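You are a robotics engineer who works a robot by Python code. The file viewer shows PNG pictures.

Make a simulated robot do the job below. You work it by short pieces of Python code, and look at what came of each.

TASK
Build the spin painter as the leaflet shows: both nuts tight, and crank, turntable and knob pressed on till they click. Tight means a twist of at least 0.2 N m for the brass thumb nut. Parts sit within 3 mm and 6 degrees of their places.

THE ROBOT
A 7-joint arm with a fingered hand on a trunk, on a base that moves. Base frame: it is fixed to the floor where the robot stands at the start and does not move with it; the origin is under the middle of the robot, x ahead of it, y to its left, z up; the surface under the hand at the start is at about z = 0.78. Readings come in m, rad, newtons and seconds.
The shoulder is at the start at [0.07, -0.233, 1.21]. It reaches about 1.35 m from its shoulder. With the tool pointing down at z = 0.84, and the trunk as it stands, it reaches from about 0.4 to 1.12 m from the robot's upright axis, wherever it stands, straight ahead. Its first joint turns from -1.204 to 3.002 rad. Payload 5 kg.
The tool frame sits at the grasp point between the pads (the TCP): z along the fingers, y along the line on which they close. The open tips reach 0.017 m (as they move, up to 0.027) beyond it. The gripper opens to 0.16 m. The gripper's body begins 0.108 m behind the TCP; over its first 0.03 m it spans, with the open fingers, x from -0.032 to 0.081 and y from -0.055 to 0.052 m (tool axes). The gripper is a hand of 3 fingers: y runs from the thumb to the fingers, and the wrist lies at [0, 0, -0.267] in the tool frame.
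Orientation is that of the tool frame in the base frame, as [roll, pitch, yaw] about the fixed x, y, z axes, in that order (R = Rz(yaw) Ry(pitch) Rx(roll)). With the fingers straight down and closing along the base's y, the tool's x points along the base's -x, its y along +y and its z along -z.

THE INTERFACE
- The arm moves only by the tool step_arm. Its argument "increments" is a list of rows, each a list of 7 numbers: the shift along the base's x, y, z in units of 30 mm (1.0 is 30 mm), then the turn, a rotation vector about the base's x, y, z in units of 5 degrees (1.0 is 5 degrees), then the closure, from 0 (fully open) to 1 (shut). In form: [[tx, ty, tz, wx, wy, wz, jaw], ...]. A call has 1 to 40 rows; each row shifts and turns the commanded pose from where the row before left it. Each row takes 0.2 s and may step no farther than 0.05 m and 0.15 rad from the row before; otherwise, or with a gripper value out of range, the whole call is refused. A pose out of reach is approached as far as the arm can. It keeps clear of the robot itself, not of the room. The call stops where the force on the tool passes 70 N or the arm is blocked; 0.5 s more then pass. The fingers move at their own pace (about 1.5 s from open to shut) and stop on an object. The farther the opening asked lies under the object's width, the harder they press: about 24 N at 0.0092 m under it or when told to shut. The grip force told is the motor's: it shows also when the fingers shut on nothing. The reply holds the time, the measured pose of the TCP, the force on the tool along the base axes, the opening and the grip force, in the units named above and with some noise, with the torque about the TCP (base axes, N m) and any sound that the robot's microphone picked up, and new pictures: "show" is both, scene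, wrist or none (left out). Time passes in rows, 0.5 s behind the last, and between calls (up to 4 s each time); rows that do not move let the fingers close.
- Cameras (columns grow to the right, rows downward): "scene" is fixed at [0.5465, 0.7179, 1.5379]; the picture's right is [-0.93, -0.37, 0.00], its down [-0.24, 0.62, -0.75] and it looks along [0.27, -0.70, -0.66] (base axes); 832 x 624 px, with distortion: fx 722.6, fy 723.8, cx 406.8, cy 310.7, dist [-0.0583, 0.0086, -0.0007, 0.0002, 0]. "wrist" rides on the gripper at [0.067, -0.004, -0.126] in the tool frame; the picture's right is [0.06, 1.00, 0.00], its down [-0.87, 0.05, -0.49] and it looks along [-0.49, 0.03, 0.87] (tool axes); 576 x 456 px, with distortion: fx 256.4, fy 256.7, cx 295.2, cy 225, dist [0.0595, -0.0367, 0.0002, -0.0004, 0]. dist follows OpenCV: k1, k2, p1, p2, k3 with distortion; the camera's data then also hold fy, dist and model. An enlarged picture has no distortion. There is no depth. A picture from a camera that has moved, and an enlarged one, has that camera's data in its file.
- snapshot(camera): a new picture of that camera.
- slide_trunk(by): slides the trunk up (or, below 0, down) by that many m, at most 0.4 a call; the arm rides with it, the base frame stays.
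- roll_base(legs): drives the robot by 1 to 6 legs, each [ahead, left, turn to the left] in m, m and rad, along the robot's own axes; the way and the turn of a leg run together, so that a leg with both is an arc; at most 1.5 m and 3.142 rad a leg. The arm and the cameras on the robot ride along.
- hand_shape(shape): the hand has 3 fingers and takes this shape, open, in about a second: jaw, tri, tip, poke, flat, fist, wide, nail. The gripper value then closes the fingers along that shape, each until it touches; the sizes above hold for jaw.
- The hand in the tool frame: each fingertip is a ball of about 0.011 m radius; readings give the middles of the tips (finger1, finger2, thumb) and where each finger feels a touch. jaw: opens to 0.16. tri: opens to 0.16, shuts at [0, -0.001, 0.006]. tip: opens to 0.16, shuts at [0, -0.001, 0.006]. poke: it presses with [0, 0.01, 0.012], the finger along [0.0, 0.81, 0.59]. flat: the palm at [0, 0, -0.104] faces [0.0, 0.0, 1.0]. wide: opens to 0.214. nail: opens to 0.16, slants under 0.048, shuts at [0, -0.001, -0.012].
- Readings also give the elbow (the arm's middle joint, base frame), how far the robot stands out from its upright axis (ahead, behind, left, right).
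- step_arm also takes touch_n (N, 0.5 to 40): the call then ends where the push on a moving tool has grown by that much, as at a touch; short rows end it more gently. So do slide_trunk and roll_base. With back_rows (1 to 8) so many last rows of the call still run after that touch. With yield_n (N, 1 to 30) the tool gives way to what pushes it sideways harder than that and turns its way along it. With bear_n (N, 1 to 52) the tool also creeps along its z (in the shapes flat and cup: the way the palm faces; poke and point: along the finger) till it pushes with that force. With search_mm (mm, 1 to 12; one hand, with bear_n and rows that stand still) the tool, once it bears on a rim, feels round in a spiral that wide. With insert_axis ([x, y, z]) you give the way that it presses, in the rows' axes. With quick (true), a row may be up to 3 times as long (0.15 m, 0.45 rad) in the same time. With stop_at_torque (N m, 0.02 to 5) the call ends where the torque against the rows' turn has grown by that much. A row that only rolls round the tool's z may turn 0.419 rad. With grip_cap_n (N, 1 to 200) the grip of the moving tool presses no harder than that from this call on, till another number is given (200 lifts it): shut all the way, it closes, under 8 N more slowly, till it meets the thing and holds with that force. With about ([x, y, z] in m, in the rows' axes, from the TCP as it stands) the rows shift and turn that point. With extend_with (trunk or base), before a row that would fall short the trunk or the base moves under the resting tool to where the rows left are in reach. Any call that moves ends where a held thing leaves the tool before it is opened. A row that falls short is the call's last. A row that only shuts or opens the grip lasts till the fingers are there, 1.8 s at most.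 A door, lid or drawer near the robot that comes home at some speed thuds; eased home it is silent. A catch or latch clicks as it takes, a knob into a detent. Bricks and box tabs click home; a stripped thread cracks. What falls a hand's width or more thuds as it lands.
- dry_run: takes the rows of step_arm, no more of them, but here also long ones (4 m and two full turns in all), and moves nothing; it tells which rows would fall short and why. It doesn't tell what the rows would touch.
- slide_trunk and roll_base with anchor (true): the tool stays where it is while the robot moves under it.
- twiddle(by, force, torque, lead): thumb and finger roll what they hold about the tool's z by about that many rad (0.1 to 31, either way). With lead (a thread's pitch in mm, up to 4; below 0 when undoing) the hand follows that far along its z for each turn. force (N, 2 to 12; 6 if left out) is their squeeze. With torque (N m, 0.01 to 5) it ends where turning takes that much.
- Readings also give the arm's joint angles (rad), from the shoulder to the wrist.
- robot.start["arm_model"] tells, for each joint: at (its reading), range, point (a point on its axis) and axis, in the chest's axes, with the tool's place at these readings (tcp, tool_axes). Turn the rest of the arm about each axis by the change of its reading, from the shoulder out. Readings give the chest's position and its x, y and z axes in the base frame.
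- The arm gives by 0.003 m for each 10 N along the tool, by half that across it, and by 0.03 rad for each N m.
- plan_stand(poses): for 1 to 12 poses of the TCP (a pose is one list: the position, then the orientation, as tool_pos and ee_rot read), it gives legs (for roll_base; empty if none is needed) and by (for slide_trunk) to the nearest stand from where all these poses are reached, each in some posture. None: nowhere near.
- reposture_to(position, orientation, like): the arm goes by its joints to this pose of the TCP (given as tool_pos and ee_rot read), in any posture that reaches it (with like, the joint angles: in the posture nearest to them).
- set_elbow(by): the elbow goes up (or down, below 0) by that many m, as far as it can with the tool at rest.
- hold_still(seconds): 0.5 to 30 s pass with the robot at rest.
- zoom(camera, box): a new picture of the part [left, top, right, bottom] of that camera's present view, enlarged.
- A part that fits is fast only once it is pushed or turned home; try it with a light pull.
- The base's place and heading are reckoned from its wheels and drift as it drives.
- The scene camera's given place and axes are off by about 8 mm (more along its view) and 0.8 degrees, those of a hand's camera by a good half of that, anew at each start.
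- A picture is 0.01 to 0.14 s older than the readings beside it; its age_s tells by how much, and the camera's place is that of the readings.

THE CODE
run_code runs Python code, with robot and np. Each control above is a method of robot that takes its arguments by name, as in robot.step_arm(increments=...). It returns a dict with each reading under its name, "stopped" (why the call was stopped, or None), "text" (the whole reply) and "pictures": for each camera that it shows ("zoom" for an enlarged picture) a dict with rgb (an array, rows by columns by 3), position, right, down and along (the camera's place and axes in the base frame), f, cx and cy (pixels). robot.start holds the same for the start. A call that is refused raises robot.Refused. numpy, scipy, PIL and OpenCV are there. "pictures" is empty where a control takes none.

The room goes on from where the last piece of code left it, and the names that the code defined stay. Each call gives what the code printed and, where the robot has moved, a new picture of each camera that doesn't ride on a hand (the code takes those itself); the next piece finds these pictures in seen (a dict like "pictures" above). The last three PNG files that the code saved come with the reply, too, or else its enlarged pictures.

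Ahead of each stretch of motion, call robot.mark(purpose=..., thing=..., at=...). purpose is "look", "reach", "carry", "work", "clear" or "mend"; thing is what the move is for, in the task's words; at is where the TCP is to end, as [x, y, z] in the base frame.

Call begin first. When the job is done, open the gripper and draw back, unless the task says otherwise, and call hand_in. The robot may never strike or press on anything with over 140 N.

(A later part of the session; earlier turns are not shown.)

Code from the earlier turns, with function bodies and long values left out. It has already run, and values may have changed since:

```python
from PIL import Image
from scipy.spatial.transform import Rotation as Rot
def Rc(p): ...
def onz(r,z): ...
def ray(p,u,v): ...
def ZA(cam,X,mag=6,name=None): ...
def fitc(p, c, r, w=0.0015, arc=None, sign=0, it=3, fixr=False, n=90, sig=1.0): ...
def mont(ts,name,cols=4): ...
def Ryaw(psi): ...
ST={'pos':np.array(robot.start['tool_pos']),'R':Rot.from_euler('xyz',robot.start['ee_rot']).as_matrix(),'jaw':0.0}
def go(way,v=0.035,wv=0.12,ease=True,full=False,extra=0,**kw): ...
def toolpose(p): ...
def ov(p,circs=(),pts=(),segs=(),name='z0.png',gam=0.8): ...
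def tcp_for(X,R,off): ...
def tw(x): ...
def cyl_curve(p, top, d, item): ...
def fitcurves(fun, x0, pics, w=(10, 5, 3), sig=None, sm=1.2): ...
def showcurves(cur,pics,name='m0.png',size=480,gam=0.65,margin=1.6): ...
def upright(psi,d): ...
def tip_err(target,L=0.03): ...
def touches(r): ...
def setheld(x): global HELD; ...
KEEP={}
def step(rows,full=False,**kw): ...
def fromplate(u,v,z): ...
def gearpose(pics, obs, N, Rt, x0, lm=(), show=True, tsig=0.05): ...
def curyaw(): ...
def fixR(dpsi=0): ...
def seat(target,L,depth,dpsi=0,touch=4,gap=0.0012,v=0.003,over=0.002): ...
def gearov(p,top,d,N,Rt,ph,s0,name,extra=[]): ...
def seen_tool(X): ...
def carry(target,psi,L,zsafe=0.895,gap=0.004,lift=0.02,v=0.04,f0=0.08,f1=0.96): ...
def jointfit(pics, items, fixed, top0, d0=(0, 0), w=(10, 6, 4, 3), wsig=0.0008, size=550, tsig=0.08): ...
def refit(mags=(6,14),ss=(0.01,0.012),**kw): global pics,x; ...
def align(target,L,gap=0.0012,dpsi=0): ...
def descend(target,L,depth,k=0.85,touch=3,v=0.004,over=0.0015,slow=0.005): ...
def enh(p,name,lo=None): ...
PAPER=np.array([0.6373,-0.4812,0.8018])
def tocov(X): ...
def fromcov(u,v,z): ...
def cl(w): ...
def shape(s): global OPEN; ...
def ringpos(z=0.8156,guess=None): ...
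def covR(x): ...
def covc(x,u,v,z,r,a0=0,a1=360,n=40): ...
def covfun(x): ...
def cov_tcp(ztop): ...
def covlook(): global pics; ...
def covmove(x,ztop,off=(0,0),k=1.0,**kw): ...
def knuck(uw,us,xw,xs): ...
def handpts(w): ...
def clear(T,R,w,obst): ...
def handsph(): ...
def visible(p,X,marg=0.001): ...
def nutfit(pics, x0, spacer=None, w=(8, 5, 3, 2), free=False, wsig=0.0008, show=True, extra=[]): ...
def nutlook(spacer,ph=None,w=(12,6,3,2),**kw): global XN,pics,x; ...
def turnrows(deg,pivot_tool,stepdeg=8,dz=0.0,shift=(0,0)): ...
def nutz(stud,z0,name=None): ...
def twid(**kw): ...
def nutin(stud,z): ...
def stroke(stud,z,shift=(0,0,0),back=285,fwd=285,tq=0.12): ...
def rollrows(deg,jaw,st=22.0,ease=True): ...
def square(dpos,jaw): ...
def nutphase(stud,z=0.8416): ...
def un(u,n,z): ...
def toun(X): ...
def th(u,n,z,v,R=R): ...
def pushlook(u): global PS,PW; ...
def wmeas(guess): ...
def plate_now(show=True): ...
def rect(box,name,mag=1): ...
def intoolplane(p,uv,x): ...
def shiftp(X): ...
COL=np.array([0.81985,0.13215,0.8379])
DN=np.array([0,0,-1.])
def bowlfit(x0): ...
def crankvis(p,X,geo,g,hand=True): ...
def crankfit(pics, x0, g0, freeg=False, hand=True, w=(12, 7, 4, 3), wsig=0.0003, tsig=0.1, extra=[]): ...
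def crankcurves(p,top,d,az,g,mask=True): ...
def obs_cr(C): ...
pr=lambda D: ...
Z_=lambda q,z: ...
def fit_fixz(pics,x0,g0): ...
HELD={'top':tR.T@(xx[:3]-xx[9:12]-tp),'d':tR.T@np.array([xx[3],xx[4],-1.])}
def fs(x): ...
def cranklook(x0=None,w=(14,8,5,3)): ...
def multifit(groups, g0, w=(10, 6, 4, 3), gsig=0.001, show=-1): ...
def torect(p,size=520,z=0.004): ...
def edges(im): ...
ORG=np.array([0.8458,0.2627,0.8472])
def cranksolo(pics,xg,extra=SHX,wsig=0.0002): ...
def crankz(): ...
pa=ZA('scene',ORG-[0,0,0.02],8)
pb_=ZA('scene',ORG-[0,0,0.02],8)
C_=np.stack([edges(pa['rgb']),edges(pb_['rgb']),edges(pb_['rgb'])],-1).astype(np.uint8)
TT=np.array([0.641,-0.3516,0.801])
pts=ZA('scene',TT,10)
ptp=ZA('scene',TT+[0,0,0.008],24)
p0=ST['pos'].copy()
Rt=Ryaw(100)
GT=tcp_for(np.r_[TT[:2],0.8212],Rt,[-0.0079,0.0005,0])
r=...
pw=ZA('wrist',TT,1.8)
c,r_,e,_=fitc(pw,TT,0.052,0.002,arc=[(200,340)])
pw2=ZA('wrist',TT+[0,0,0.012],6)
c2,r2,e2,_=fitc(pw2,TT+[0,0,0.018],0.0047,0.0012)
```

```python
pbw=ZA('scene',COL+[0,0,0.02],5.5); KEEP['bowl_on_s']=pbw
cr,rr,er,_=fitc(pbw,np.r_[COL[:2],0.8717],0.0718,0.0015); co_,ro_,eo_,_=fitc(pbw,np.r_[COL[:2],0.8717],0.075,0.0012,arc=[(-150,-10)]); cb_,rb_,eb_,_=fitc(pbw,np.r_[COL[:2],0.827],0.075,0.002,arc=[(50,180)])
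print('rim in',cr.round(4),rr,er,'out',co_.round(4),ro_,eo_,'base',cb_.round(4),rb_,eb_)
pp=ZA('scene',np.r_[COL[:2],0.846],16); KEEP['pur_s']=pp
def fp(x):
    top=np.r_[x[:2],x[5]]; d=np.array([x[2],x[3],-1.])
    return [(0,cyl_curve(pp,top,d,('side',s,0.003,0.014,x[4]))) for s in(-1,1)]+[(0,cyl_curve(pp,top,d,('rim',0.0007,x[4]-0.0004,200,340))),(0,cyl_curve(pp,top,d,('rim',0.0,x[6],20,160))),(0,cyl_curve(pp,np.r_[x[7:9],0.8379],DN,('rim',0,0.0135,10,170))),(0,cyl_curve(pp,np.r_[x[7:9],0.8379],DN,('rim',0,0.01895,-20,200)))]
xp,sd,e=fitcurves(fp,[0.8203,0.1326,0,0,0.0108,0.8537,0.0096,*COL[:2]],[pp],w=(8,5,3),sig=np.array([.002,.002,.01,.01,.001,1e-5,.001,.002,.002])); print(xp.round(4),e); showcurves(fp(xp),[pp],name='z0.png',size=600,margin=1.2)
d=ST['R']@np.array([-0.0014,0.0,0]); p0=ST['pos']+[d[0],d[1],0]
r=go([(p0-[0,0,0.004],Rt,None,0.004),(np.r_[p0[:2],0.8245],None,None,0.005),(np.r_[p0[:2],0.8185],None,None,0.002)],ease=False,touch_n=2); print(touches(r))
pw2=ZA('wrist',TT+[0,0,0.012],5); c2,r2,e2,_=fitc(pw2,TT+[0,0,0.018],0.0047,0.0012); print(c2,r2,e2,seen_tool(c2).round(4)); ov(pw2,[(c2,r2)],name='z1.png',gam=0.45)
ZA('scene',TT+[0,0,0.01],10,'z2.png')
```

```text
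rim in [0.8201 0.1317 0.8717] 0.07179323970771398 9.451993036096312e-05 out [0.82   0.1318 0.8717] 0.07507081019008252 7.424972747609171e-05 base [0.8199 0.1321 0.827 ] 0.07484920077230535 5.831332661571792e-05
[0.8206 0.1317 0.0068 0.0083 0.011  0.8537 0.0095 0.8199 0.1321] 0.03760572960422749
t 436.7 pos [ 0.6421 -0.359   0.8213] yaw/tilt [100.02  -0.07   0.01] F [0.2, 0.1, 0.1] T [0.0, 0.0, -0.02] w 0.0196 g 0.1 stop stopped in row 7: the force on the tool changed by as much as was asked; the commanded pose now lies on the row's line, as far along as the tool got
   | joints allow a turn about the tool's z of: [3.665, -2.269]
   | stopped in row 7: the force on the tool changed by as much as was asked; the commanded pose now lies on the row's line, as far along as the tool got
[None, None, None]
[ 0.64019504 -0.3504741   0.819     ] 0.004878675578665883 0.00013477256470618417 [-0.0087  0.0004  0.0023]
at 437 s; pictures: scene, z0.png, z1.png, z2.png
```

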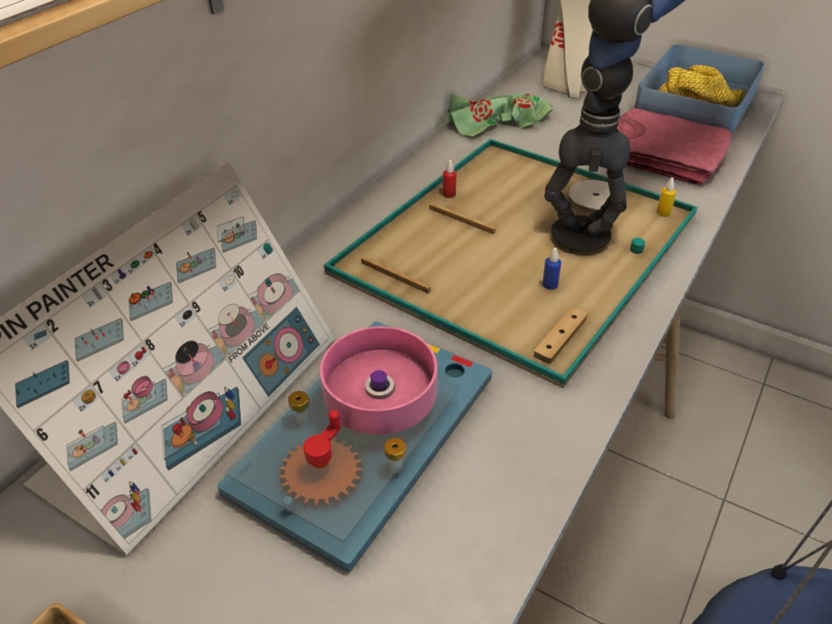

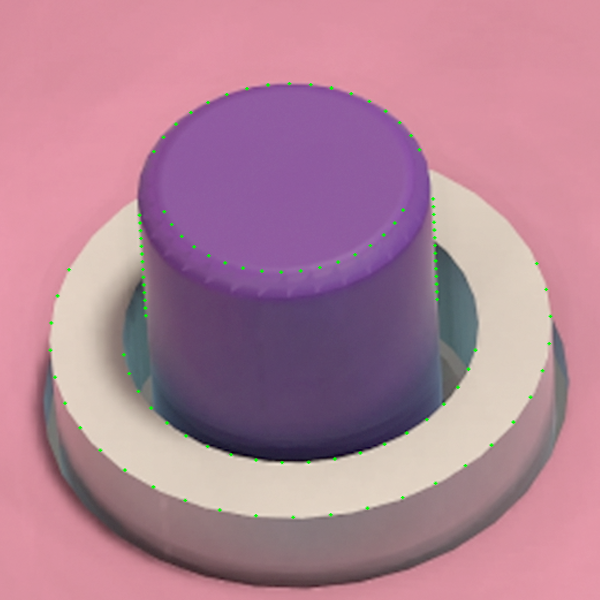

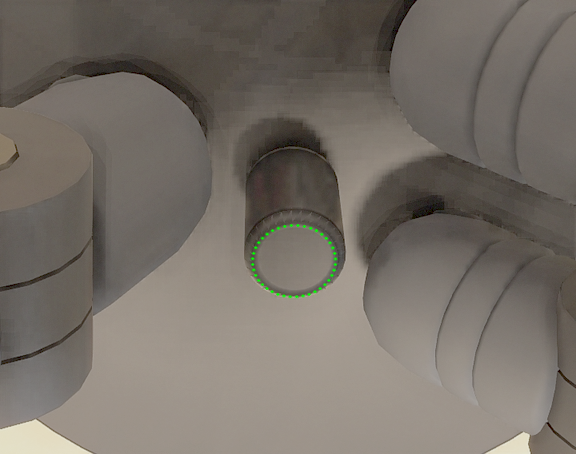

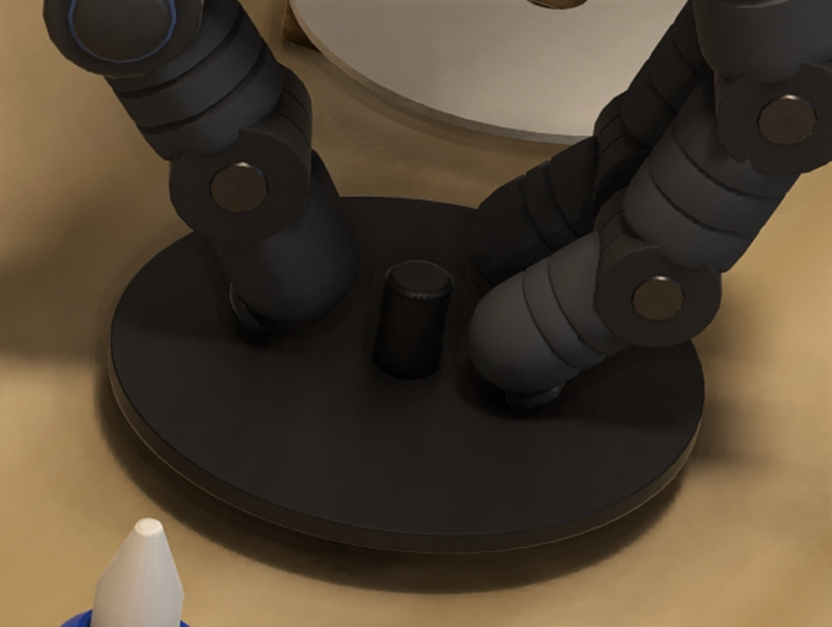

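```python
r=step([[0,0,0.0003/0.03,0,0,0,ST['jaw']],[0,0,0,0,0,0,1.0]],grip_cap_n=16); print(r['fingertips'],touches(r))
def ttfit(x0,w=(14,8,5,3),bowl=False,wsig=0.0003,show=True):
    c=np.array(x0[:3]); pics=[ZA('wrist',c,1.7),ZA('scene',c,6.5),ZA('wrist',c+[0,0,0.012],6),ZA('scene',c+[0,0,0.012],20)]
    def curves(x):
        d=np.array([x[3],x[4],-1.]); d/=np.linalg.norm(d); wo=x[5:8]; c=x[:3]; out=[]
        out+=[(0,cyl_curve(pics[0],c-wo,d,('rim',0,0.052,-20,200))),(0,cyl_curve(pics[0],c-wo,d,('rim',0.0036,0.052,-140,-40)))]
        out+=[(1,cyl_curve(pics[1],c,d,('rim',0,0.052,170,370))),(1,cyl_curve(pics[1],c,d,('rim',0.0036,0.052,20,160)))]
        out+=[(2,cyl_curve(pics[2],c-wo,d,('rim',0,0.0059,-150,-30))),(3,cyl_curve(pics[3],c,d,('rim',0,0.0059,30,150)))]
        if bowl: out+=[(0,cyl_curve(pics[0],BRIM-wo,DN,('rim',0,0.075,-170,-10))),(0,cyl_curve(pics[0],BRIM-wo,DN,('rim',0,0.075,10,170)))]
        return out
    x=np.r_[x0[:5],0,0,0]; sel=[]
    for j,(i,X) in enumerate(curves(x)):
        idx=np.where(visible(pics[i],X,0.002))[0]
        for seg in np.split(idx,np.where(np.diff(idx)>1)[0]+1):
            if len(seg)>=3: sel.append((j,seg))
    def f(x):
        C=curves(x); return [(C[j][0],C[j][1][s]) for j,s in sel]
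    x,sd,e=fitcurves(f,x,pics,w=w,sig=np.array([.01,.01,.01,.1,.1,wsig,wsig,wsig]))
    print('centre',x[:3].round(4),'tilt',x[3:5].round(4),'woff',(x[5:]*1e3).round(1),'sd',(sd[:5]*1e3).round(2),'e',round(e,3))
    if show: showcurves([(i,X) for i,X in f(x) if i<2],pics[:2],size=620,margin=1.1,gam=0.5)
    return x
BRIM=np.array([0.8200,0.13185,0.8717])
xt=ttfit([*tw([-0.008,0,0.02])[:2],0.801,0,0],w=(25,14,8,5)); xt=ttfit(xt); setheld(xt)
ov(ZA('wrist',TT+[0,0,0.012],4),name='z1.png',gam=0.5)
```

```text
t 438.5 pos [ 0.6421 -0.359   0.8217] yaw/tilt [100.03  -0.07   0.01] F [-0.3, 0.3, 1.4] T [0.0, 0.02, -0.02] w 0.0023 g 16.0 stop None
   | touch: [-, [-0.0113, 0.0071, 0.0073], [-0.0022, -0.005, 0.0057]]
   | joints allow a turn about the tool's z of: [3.665, -2.269]
   err mm [-0.  -0.   0.1] mrad [-0.1 -0.   0.1] est [ 0.6425 -0.3589  0.8218]
[[0.0149, 0.003, 0.0037], [-0.0153, 0.013, 0.0072], [-0.0004, -0.0111, 0.0047]] [None, [-0.0113, 0.0071, 0.0073], [-0.0022, -0.005, 0.0057]]
centre [ 0.6407 -0.3512  0.8025] tilt [ 0.0517 -0.0163] woff [ 0.8  0.1 -0.1] sd [0.06 0.29 0.2  2.08 1.78] e 0.092
centre [ 0.6406 -0.3513  0.8024] tilt [ 0.0454 -0.0144] woff [ 0.6 -0.1  0.1] sd [0.06 0.32 0.22 1.78 1.85] e 0.065
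held [-0.0078  0.0006  0.0194] [ 0.022 -0.041  0.999]
at 439 s; pictures: scene, m0.png, z1.png
```

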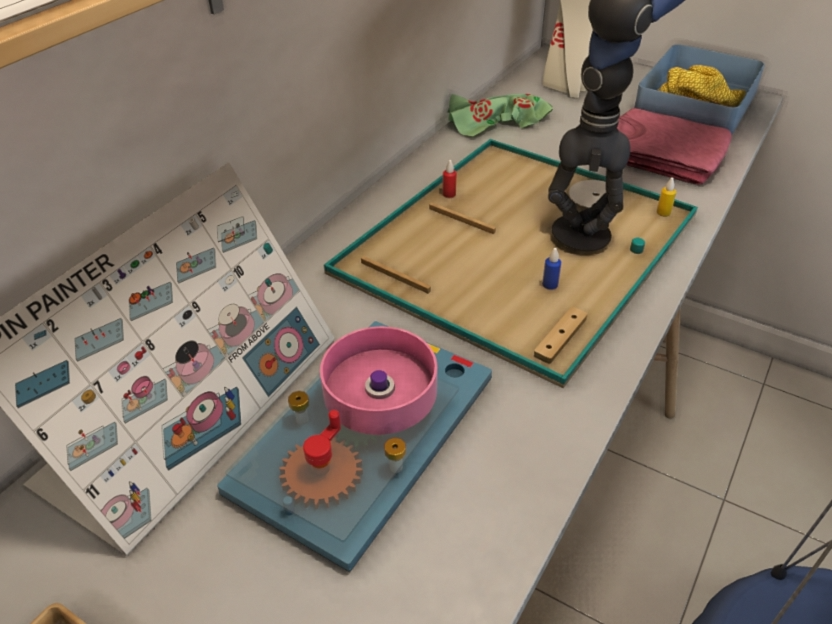

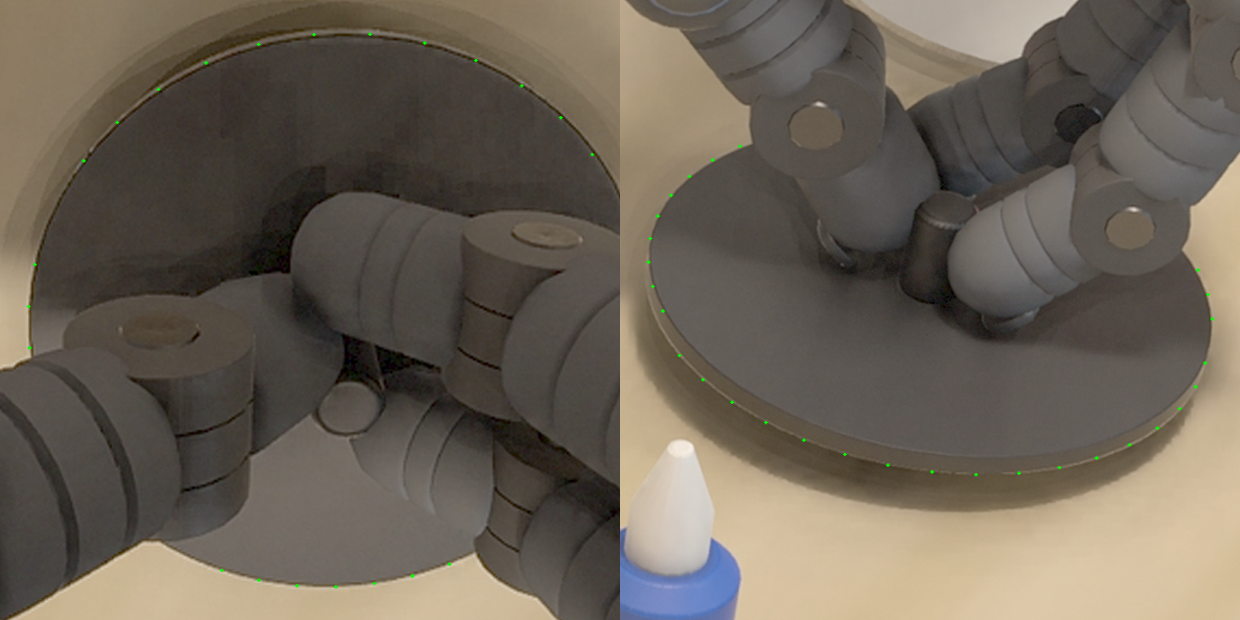

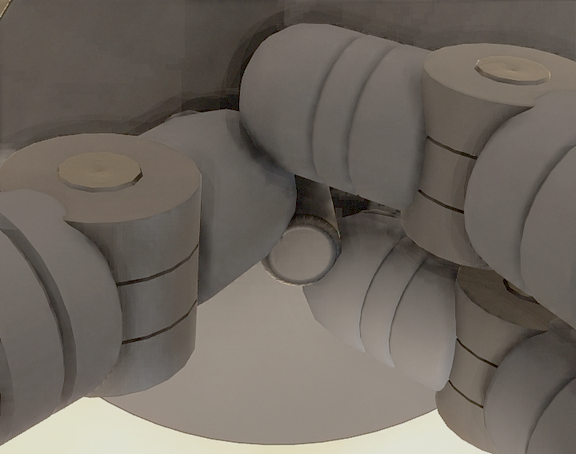

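```python
PUR=np.array([0.8205,0.1319,0.8537]); LT=0.0135
R=upright(100,HELD['d']); T=tcp_for(PUR+[0,0,0.005],R,HELD['top']+LT*HELD['d']); p0=ST['pos'].copy()
robot.mark(purpose='carry',thing='black turntable',at=[float(v) for v in T-[0,0,0.014]])
r=go([(p0+[0,0,0.012],None,None,0.008),(p0+[0.004,0.008,0.06],R,None,0.02),(p0+[0.02,0.05,0.095],R,None,0.028),(np.r_[(p0+0.9*(T-p0))[:2],0.922],R),(T+[-0.001,-0.003,0.022],R,None,0.02),(T+[0,0,0.011],R,None,0.011),(T,R,None,0.007)],v=0.038,extra=1)
print(touches(r))
c=tw(HELD['top']); xt=ttfit([*c,0,0],w=(30,18,10,6),bowl=True); xt=ttfit(xt,bowl=True); setheld(xt); print(tip_err(PUR,LT).round(4))
```

```text
t 443.6 pos [0.8227 0.1251 0.8906] yaw/tilt [99.9   2.64  0.52] F [-0.3, -0.3, 0.4] T [-0.03, -0.02, 0.01] w 0.0017 g 15.6 stop None
   | touch: [-, [-0.0128, 0.0064, 0.0055], [-0.0029, -0.0051, 0.0064]]
   | joints allow a turn about the tool's z of: [3.491, -2.967]
   err mm [-0.1  0.8 -0.6] mrad [-5.7  2.  -1.3] est [0.8232 0.1245 0.8909]
[None, [-0.0128, 0.0064, 0.0055], [-0.0029, -0.0051, 0.0064]]
centre [0.8212 0.1329 0.871 ] tilt [0.0113 0.011 ] woff [ 0.8 -0.3 -0.3] sd [0.04 0.05 0.1  2.   2.74] e 0.075
centre [0.821  0.133  0.8711] tilt [0.0116 0.0136] woff [ 0.8 -0.3 -0.1] sd [0.05 0.05 0.09 2.58 2.42] e 0.079
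held [-0.0084 -0.0001  0.02  ] [ 0.007 -0.057  0.998]
[0.0007 0.0013 0.0039]
at 444 s; pictures: scene, m0.png
```

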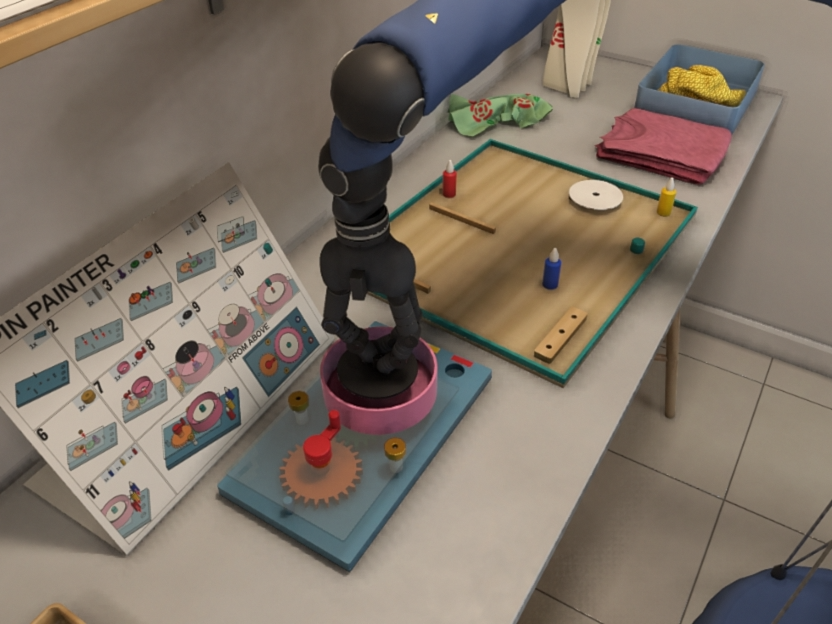

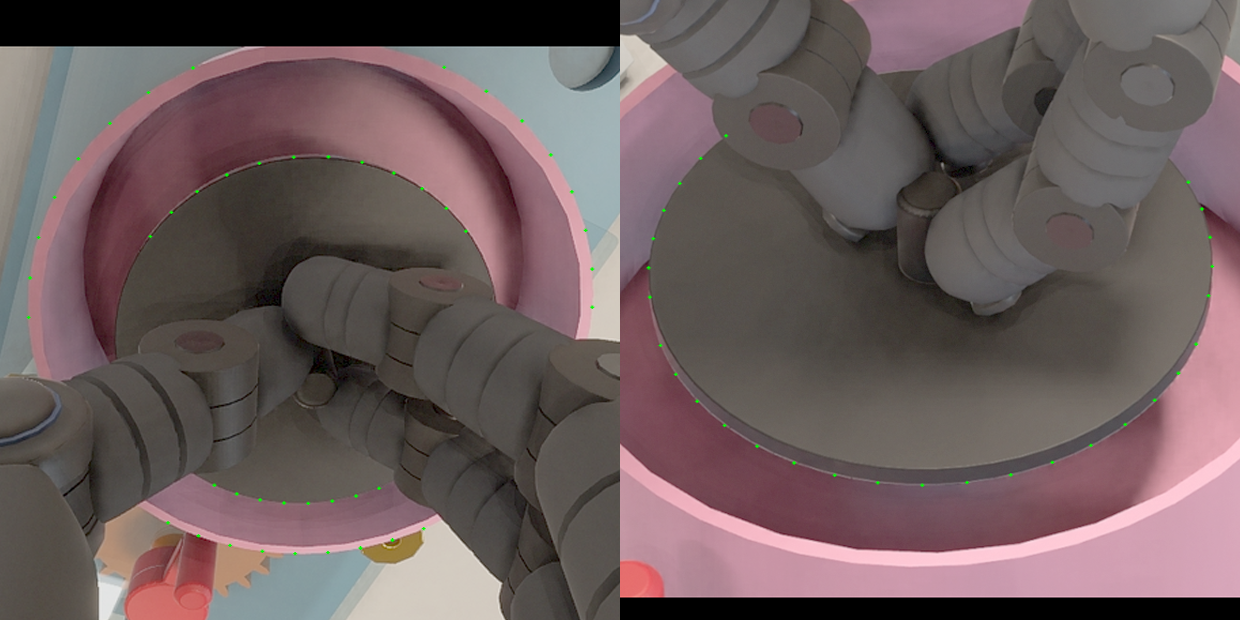

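```python
v=ST['R']@HELD['d']; ax=np.cross(v,[0.004,0.005,-1.]); R=Rot.from_rotvec(ax).as_matrix()@ST['R']
e=tip_err(PUR,LT); tgt=PUR+0.1*np.array([e[0],e[1],0])
T=lambda dz:tcp_for(tgt+[0,0,dz],R,HELD['top']+LT*HELD['d'])
r=go([(T(0.0028),R,None,0.0012),(T(-0.003),R,None,0.0015),(T(-0.0115),R,None,0.002)],wv=0.01,ease=False,touch_n=4); print(touches(r),tip_err(PUR,LT).round(4))
c=tw(HELD['top']); xt=ttfit([*c,0,0],w=(25,14,8,5),bowl=True); xt=ttfit(xt,bowl=True)
```

```text
t 446.3 pos [0.8216 0.1238 0.8772] yaw/tilt [99.9   3.13  0.33] F [-0.2, 0.3, -0.3] T [-0.02, 0.02, -0.03] w 0.0017 g 16.1 stop stopped in row 10: the force on the tool changed by as much as was asked; the commanded pose now lies on the row's line, as far along as the tool got
   | touch: [-, [-0.012, 0.0061, 0.0056], [-0.0028, -0.0049, 0.0064]]
   | joints allow a turn about the tool's z of: [3.491, -2.967]
   | heard: snap
   | stopped in row 10: the force on the tool changed by as much as was asked; the commanded pose now lies on the row's line, as far along as the tool got
[None, [-0.012, 0.0061, 0.0056], [-0.0028, -0.0049, 0.0064]] [-0.0015  0.0006 -0.0095]
centre [0.82   0.1316 0.8584] tilt [0.004  0.0039] woff [ 0.9 -0.2  0.6] sd [0.05 0.05 0.1  2.5  2.3 ] e 0.064
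centre [0.8201 0.1315 0.8582] tilt [0.0043 0.0078] woff [ 1.  -0.2  0.5] sd [0.05 0.06 0.1  2.34 2.45] e 0.075
at 446 s; pictures: scene, m0.png
```

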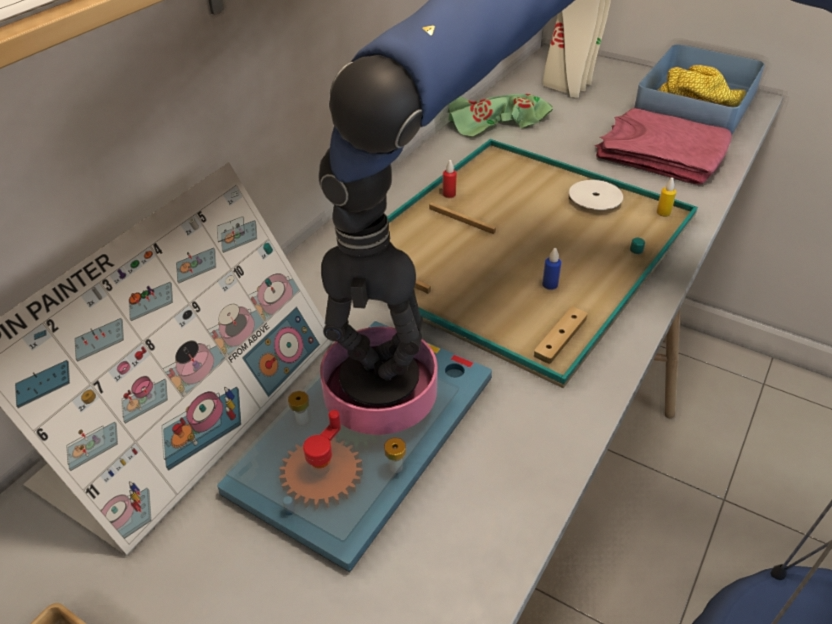

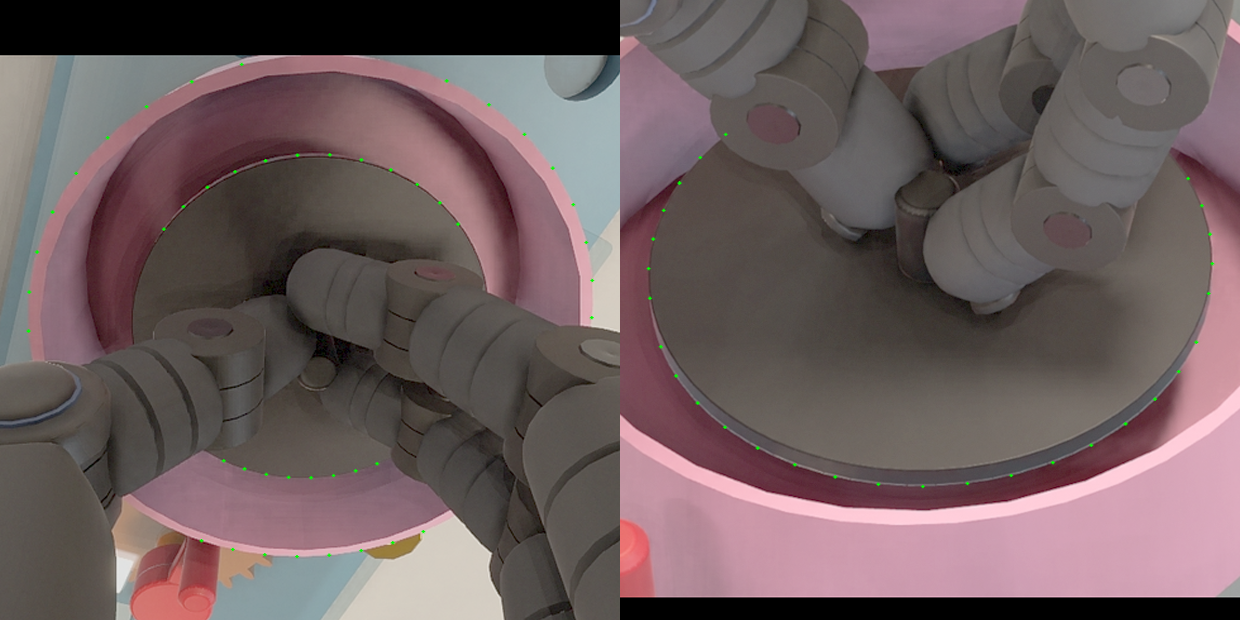

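```python
robot.mark(purpose='work',thing='black turntable: press it home and check it with a light pull',at=[float(v) for v in ST['pos']])
r=step([[0,0,-0.001/0.03,0,0,0,1.0]]*7,touch_n=11); print(touches(r))
xt2=ttfit(xt,bowl=True,show=False)
pa=ZA('scene',[0.83,0.19,0.81],10)
r=step([[0,0,0.001/0.03,0,0,0,1.0]]*3+[[0,0,0,0,0,0,1.0]]*8,touch_n=8)
xt3=ttfit(xt2+np.r_[0,0,0.001,np.zeros(5)],bowl=True,w=(20,10,5,3))
pb_=ZA('scene',[0.83,0.19,0.81],10)
C_=np.stack([edges(pa['rgb']),edges(pb_['rgb']),edges(pb_['rgb'])],-1).astype(np.uint8); Image.fromarray(C_).save('z0.png')
```

```text
t 448.2 pos [0.823  0.1232 0.8765] yaw/tilt [99.94  3.04  0.21] F [0.8, -0.3, 0.6] T [0.0, -0.05, 0.02] w 0.0019 g 16.0 stop stopped in row 7: the force on the tool changed by as much as was asked; the commanded pose now lies on the row's line, as far along as the tool got
   | touch: [-, [-0.0125, 0.0043, 0.0057], [-0.0032, -0.0053, 0.0067]]
   | joints allow a turn about the tool's z of: [3.491, -2.967]
   | stopped in row 7: the force on the tool changed by as much as was asked; the commanded pose now lies on the row's line, as far along as the tool got
[None, [-0.0125, 0.0043, 0.0057], [-0.0032, -0.0053, 0.0067]]
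centre [0.8209 0.1321 0.8582] tilt [-0.0051  0.0022] woff [0.3 1.1 0.9] sd [0.05 0.05 0.1  2.17 2.44] e 0.081
t 450.8 pos [0.8228 0.1239 0.8799] yaw/tilt [99.87  3.14  0.36] F [0.1, -1.2, -0.2] T [-0.01, -0.02, -0.02] w 0.0017 g 16.2 stop None
   | mean force: [0.25, 0.05, -0.64]
   | touch: [-, [-0.012, 0.0048, 0.0063], [-0.0038, -0.0059, 0.0059]]
   | joints allow a turn about the tool's z of: [3.491, -2.967]
   err mm [-0.2  0.5 -0.3] mrad [ 2.5  1.7 -1.2] est [0.8232 0.1237 0.8802]
centre [0.8202 0.1317 0.8602] tilt [-0.0115  0.0092] woff [-0.  -0.4 -0.4] sd [0.05 0.05 0.09 2.08 2.15] e 0.069
at 451 s; pictures: scene, m0.png, z0.png
```

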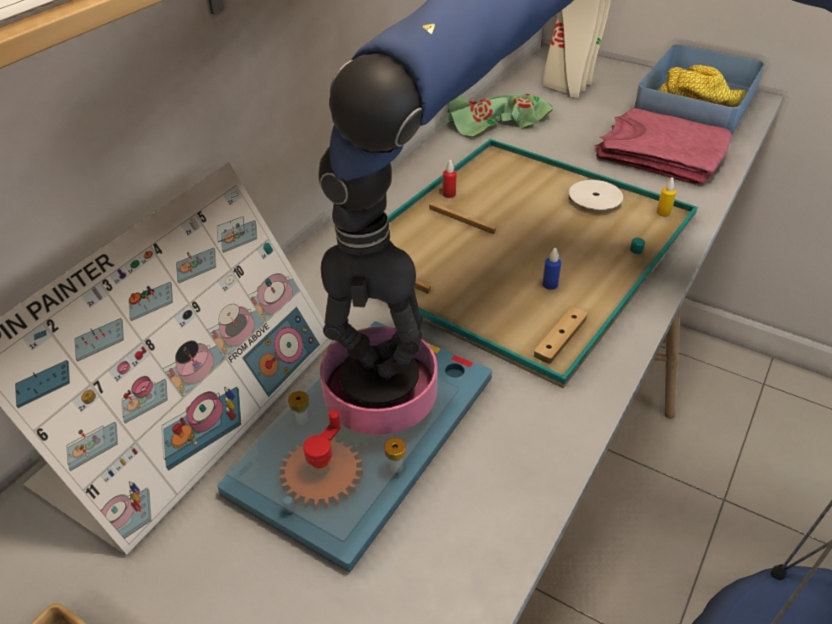

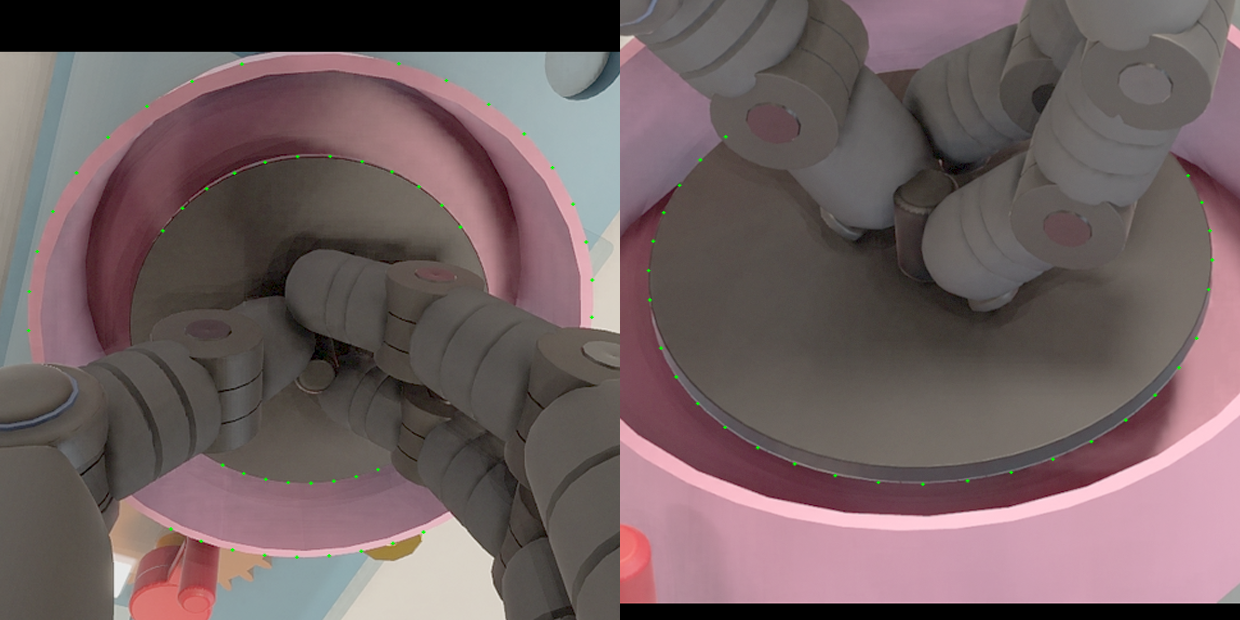

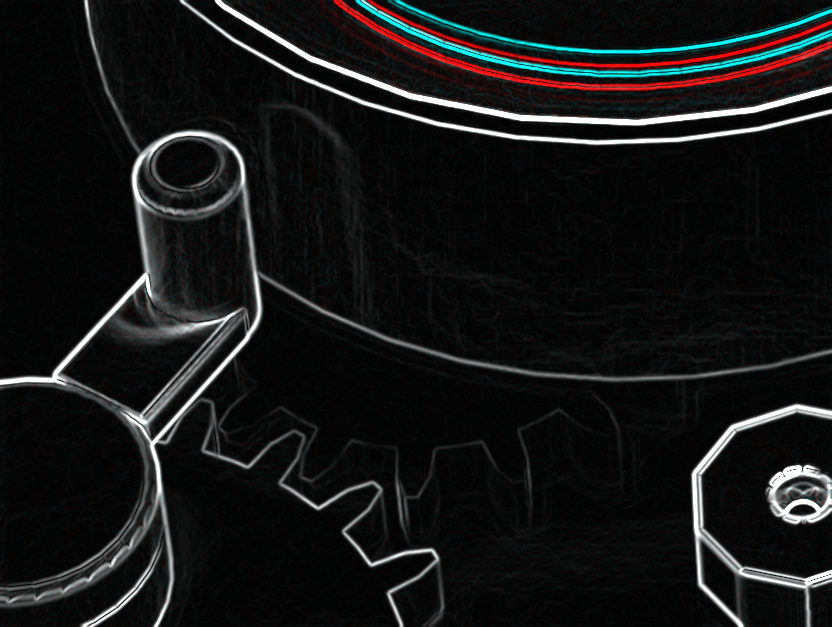

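```python
pps=ZA('scene',PAPER-[0,0,0.004],9); KEEP['paper_s']=pps
ov(pps,[(PAPER,0.05),(PAPER,0.00675)],name='z0.png',gam=0.8)
ov(KEEP['paper_w'],[(PAPER,0.05),(PAPER,0.00675)],name='z1.png',gam=0.8); print(KEEP['paper_w']['position'])
c,r_,e,_=fitc(pps,PAPER,0.05,0.0015,arc=[(190,380)]); print(c,r_,e)
c,r_,e,_=fitc(pps,PAPER,0.00675,0.001); print(c,r_,e)
ZA('scene',PAPER+[-0.01,0.045,-0.006],22,'z2.png')
```

```text
[ 0.7285 -0.4254  0.9582]
[ 0.63728801 -0.48104901  0.8018    ] 0.04991341897720949 6.162744204725457e-05
[ 0.63728908 -0.48093372  0.8018    ] 0.006714807992876808 6.0099767647892825e-05
at 451 s; pictures: z0.png, z1.png, z2.png
```

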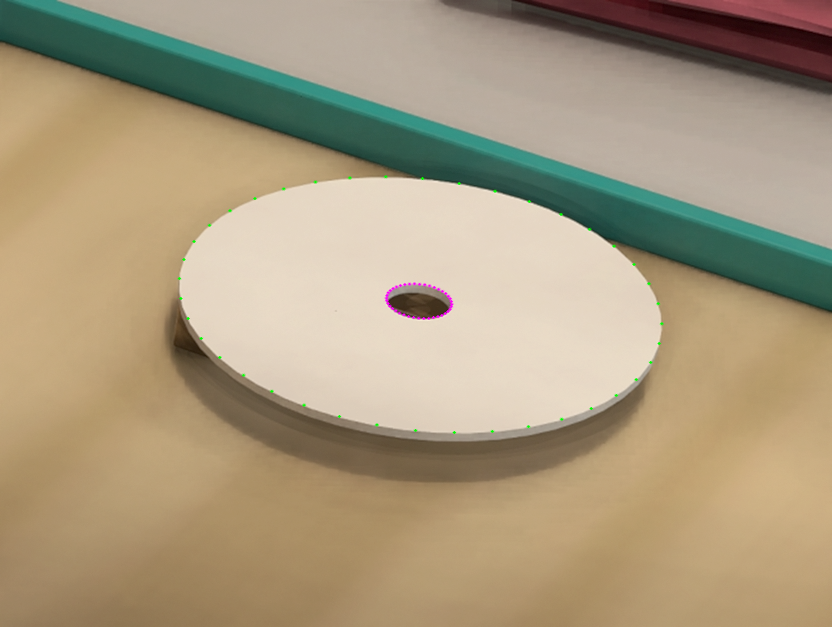

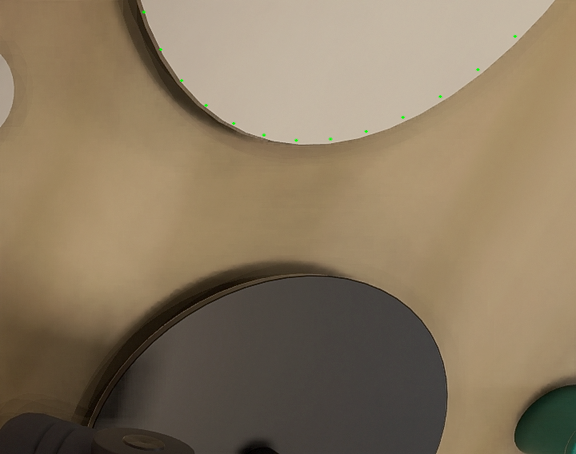

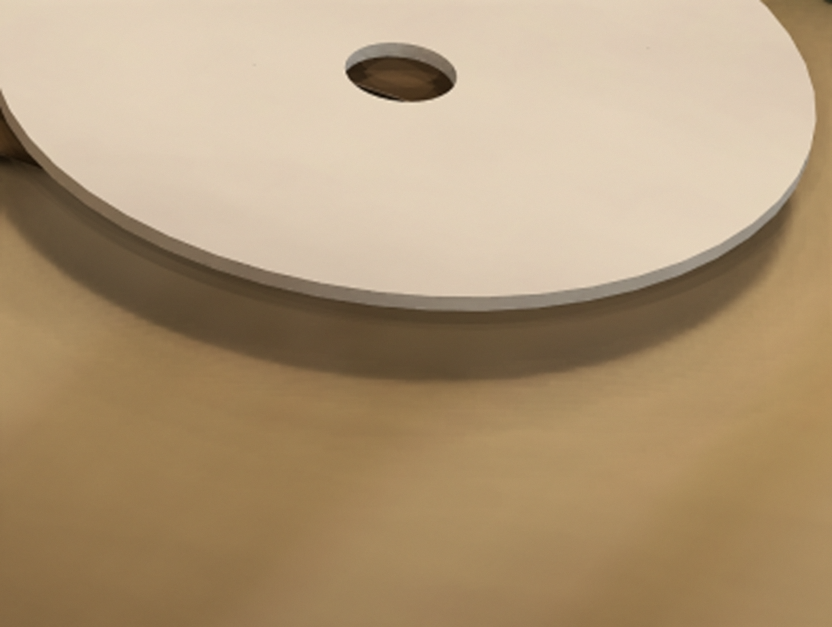

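```python
PAPER=np.array([0.6373,-0.4810,0.8018])
E=onz(ray(pps,175,343),0.7875); print('rail end',toun(E)-toun(PAPER),np.linalg.norm((E-PAPER)[:2]),'wall',toun(onz(ray(pps,430,150),0.799)),toun(PAPER))
p2=ZA('scene',PAPER+[-0.01,0.045,-0.006],22); 
def fpp(x): return [(0,cyl_curve(p2,PAPER+[x[0],x[1],0],DN,('rim',0,0.05,30,150))),(0,cyl_curve(p2,PAPER+[x[0],x[1],0],DN,('rim',x[2],0.05,30,150)))]
xq,sd,e=fitcurves(fpp,[0,0,0.002],[p2],w=(8,5,3)); print('thickness',xq,e)
r=step([[0,0,-0.001/0.03,0,0,0,1.0]]*5,touch_n=5)
p0=ST['pos'].copy()
robot.mark(purpose='clear',thing='black turntable',at=[float(v) for v in p0+[0,0,0.035]])
step([[0,0,0.0004/0.03,0,0,0,cl(0.02)],[0,0,0,0,0,0,cl(0.02)]])
Rp=Ryaw(78); GP=tcp_for(np.r_[PAPER[:2],0.8108],Rp,[0,0.001,0]); p0=ST['pos'].copy()
robot.mark(purpose='reach',thing='white paper disc',at=[float(v) for v in GP])
r=go([(p0+[0,0,0.018],None,None,0.012),(p0+[-0.004,-0.012,0.036],Ryaw(100),None,0.022),(np.r_[(p0+0.5*(GP-p0))[:2],0.905],Ryaw(88),cl(0.108)),(np.r_[(p0+0.9*(GP-p0))[:2],0.875],Rp,cl(0.108)),(GP+[0,0,0.034],Rp,None,0.022),(GP+[0,0,0.017],Rp,None,0.011)],v=0.045,extra=1)
print(r['fingertips'])
pw=ZA('wrist',PAPER,1.7); c,r_,e,_=fitc(pw,PAPER,0.05,0.002,arc=[(0,150)]); print(c,r_,e,seen_tool(c).round(4))
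c2,r2,e2,_=fitc(pw,PAPER,0.00675,0.002); print(c2,r2,e2,seen_tool(c2).round(4))
ov(pw,[(c,r_),(c2,r2)],name='z0.png',gam=0.8); ZA('scene',PAPER+[0,0,0.02],6,'z1.png')
```

```text
rail end [-0.0232651  0.0430497] 0.04893405791285171 wall [0.50917719 0.19511809] [0.44760171 0.16820869]
thickness [0.00004875 0.00017987 0.00200307] 0.024111291986752
t 452.4 pos [0.8231 0.1228 0.8789] yaw/tilt [99.9   2.96  0.35] F [0.6, -0.2, 1.7] T [-0.02, -0.04, -0.01] w 0.0017 g 16.0 stop stopped in row 5: the force on the tool changed by as much as was asked; the commanded pose now lies on the row's line, as far along as the tool got
   | touch: [-, [-0.0123, 0.0058, 0.0063], [-0.0033, -0.0062, 0.007]]
   | joints allow a turn about the tool's z of: [3.491, -2.967]
   | stopped in row 5: the force on the tool changed by as much as was asked; the commanded pose now lies on the row's line, as far along as the tool got
t 454.1 pos [0.821  0.124  0.8775] yaw/tilt [99.83  3.17  0.24] F [0.0, 0.2, -0.2] T [-0.03, 0.04, -0.01] w 0.0194 g 0.1 stop None
   | joints allow a turn about the tool's z of: [3.491, -2.967]
   err mm [-1.8  1.2 -1.7] mrad [-1.8  3.6 -1.1] est [0.8227 0.1233 0.8787]
t 459.3 pos [ 0.6396 -0.4798  0.828 ] yaw/tilt [78.04 -0.02 -0.27] F [-0.4, 0.5, 0.3] T [-0.04, 0.02, 0.03] w 0.1063 g 0.0 stop None
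   | joints allow a turn about the tool's z of: [3.491, -2.443]
   err mm [0.9 2.1 0.2] mrad [-4.8  0.8  0.2] est [ 0.6392 -0.48    0.8282]
[[0.0154, 0.0642, 0.006], [-0.0149, 0.0641, 0.0068], [-0.0005, -0.0664, 0.0047]]
[ 0.63817934 -0.4820126   0.8018    ] 0.049642747486898404 6.430198619544747e-05 [0.0024 0.001  0.0262]
[ 0.63820677 -0.48195749  0.8018    ] 0.006575507442354084 5.794771299665914e-05 [0.0023 0.001  0.0262]
at 459 s; pictures: scene, z0.png, z1.png
```

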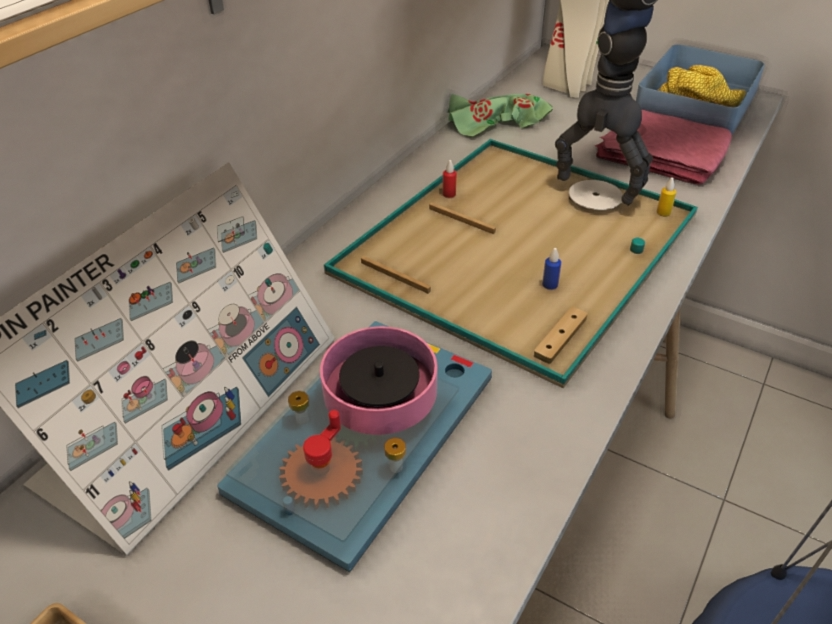

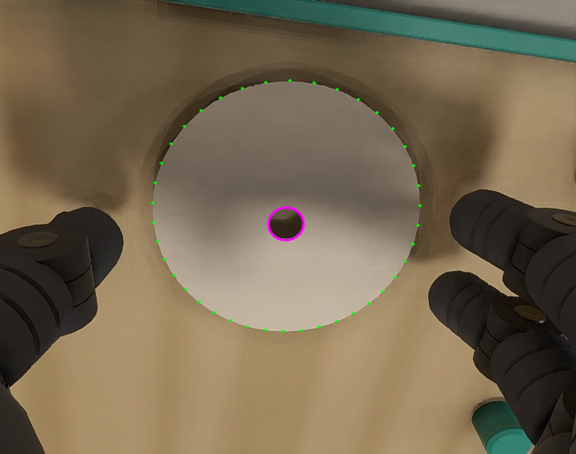

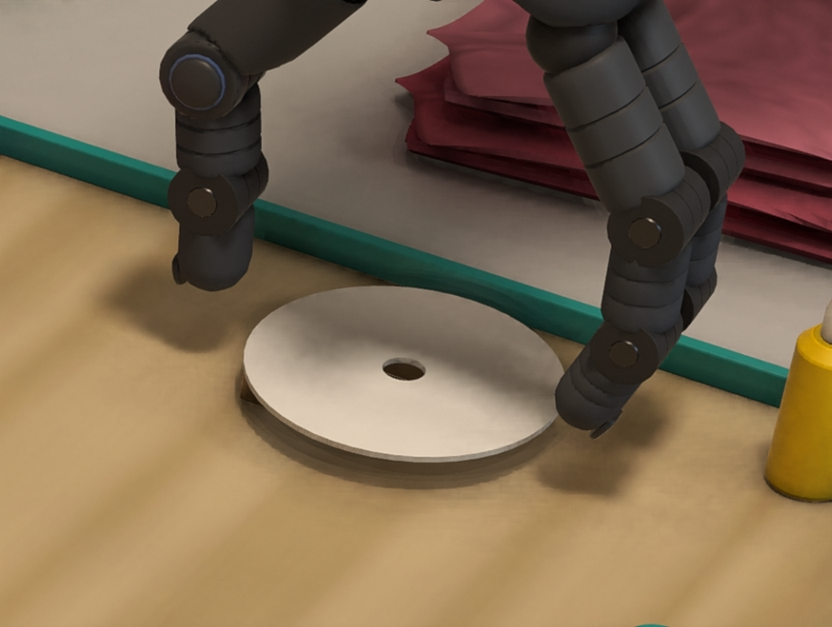

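```python
ptt=ZA('scene',[0.8205,0.1319,0.86],6.5); ppn=ZA('scene',[0.8205,0.1319,0.868],24); KEEP['tt_on']=ptt; KEEP['pin_on']=ppn
def ft(x):
    d=np.array([x[3],x[4],-1.]); d/=np.linalg.norm(d); c=x[:3]; top=c-x[5]*d
    return [(0,cyl_curve(ptt,c,d,('rim',0,0.052,170,370))),(0,cyl_curve(ptt,c,d,('rim',0.0036,0.052,20,160))),(1,cyl_curve(ppn,c,d,('rim',0,x[6],30,150))),(1,cyl_curve(ppn,top,d,('side',-1,0.003,0.016,x[6]))),(1,cyl_curve(ppn,top,d,('side',1,0.003,0.016,x[6]))),(1,cyl_curve(ppn,top,d,('rim',0.0007,x[6]-0.0005,200,340)))]
xo,sd,e=fitcurves(ft,[0.8205,0.1319,0.8582,0,0,0.018,0.0059],[ptt,ppn],w=(12,8,5,3),sig=np.array([.01,.01,1e-5,.05,.05,.001,.0005])); print(xo.round(4),e); showcurves(ft(xo),[ptt,ppn],name='z1.png',size=500,margin=1.2,gam=0.5)
dd=np.array([xo[3],xo[4],-1.]); PIN=xo[:3]-xo[5]*dd; print('pin top',PIN.round(4))
d=ST['R']@np.array([0.0019,0.0,0]); p0=ST['pos']+[d[0],d[1],0]
r=go([(p0-[0,0,0.004],Rp,None,0.004),(p0-[0,0,0.0178],None,None,0.004)],ease=False,touch_n=2,extra=1); print(touches(r))
def paperfit(x0,w=(14,8,5,3),bowl=False,wsig=0.0005,tsig=0.1,show=True,zsig=0.01):
    c=np.array(x0[:3]); pics=[ZA('wrist',c,1.45),ZA('scene',c,6.5),ZA('wrist',c,6),ZA('scene',c,20)]
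    def curves(x):
        d=np.array([x[3],x[4],-1.]); d/=np.linalg.norm(d); wo=x[5:8]; c=x[:3]; out=[]
        out+=[(0,cyl_curve(pics[0],c-wo,d,('rim',0,0.04993,10,170))),(0,cyl_curve(pics[0],c-wo,d,('rim',0.002,0.04993,-115,-65)))]
        out+=[(1,cyl_curve(pics[1],c,d,('rim',0,0.04993,180,360))),(1,cyl_curve(pics[1],c,d,('rim',0.002,0.04993,20,160)))]
        out+=[(2,cyl_curve(pics[2],c-wo,d,('rim',0,0.0067,-160,-20))),(2,cyl_curve(pics[2],c-wo,d,('rim',0.002,0.0067,35,145))),(3,cyl_curve(pics[3],c,d,('rim',0,0.0067,20,160))),(3,cyl_curve(pics[3],c,d,('rim',0.002,0.0067,215,325)))]
        if bowl: out+=[(0,cyl_curve(pics[0],BRIM-wo,DN,('rim',0,0.075,-170,-10))),(0,cyl_curve(pics[0],BRIM-wo,DN,('rim',0,0.075,10,170)))]
        return out
    x=np.r_[x0[:5],0,0,0]; sel=[]
    for j,(i,X) in enumerate(curves(x)):
        idx=np.where(visible(pics[i],X,0.003))[0]
        for seg in np.split(idx,np.where(np.diff(idx)>1)[0]+1):
            if len(seg)>=3: sel.append((j,seg))
    def f(x):
        C=curves(x); return [(C[j][0],C[j][1][s]) for j,s in sel]
    x,sd,e=fitcurves(f,x,pics,w=w,sig=np.array([.01,.01,zsig,tsig,tsig,wsig,wsig,wsig]))
    tp,tR=toolpose(pics[0])
    print('centre',x[:3].round(4),'tilt',x[3:5].round(4),'woff',(x[5:]*1e3).round(1),'sd',(sd[:5]*1e3).round(2),'e',round(e,3),'in tool',(tR.T@(x[:3]-x[5:]-tp)).round(4))
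    if show: showcurves(f(x),pics,size=400,margin=1.15,gam=0.8)
    return x
xp=paperfit([*PAPER,0,0],w=(25,14,8,4),tsig=1e-5,zsig=1e-5,wsig=0.002)
```

```text
[ 0.8194  0.1327  0.8582  0.0031 -0.005   0.0185  0.0059] 0.056889712610934895
pin top [0.8194 0.1328 0.8767]
t 460.8 pos [ 0.6382 -0.4826  0.8092] yaw/tilt [78.03 -0.13 -0.33] F [-0.3, 0.5, 0.6] T [0.01, 0.02, 0.02] w 0.1063 g 0.0 stop None
   | joints allow a turn about the tool's z of: [3.491, -2.443]
   err mm [-0.1  0.8 -1.2] mrad [-9.2 -1.3  0.6] est [ 0.6386 -0.4821  0.8101]
[None, None, None]
centre [ 0.6373 -0.4808  0.8018] tilt [ 0. -0.] woff [-0.2  0.3  0.9] sd [0.03 0.04 0.01 0.01 0.01] e 0.051 in tool [-0.0013  0.0009  0.0084]
at 461 s; pictures: scene, z1.png, m0.png
```

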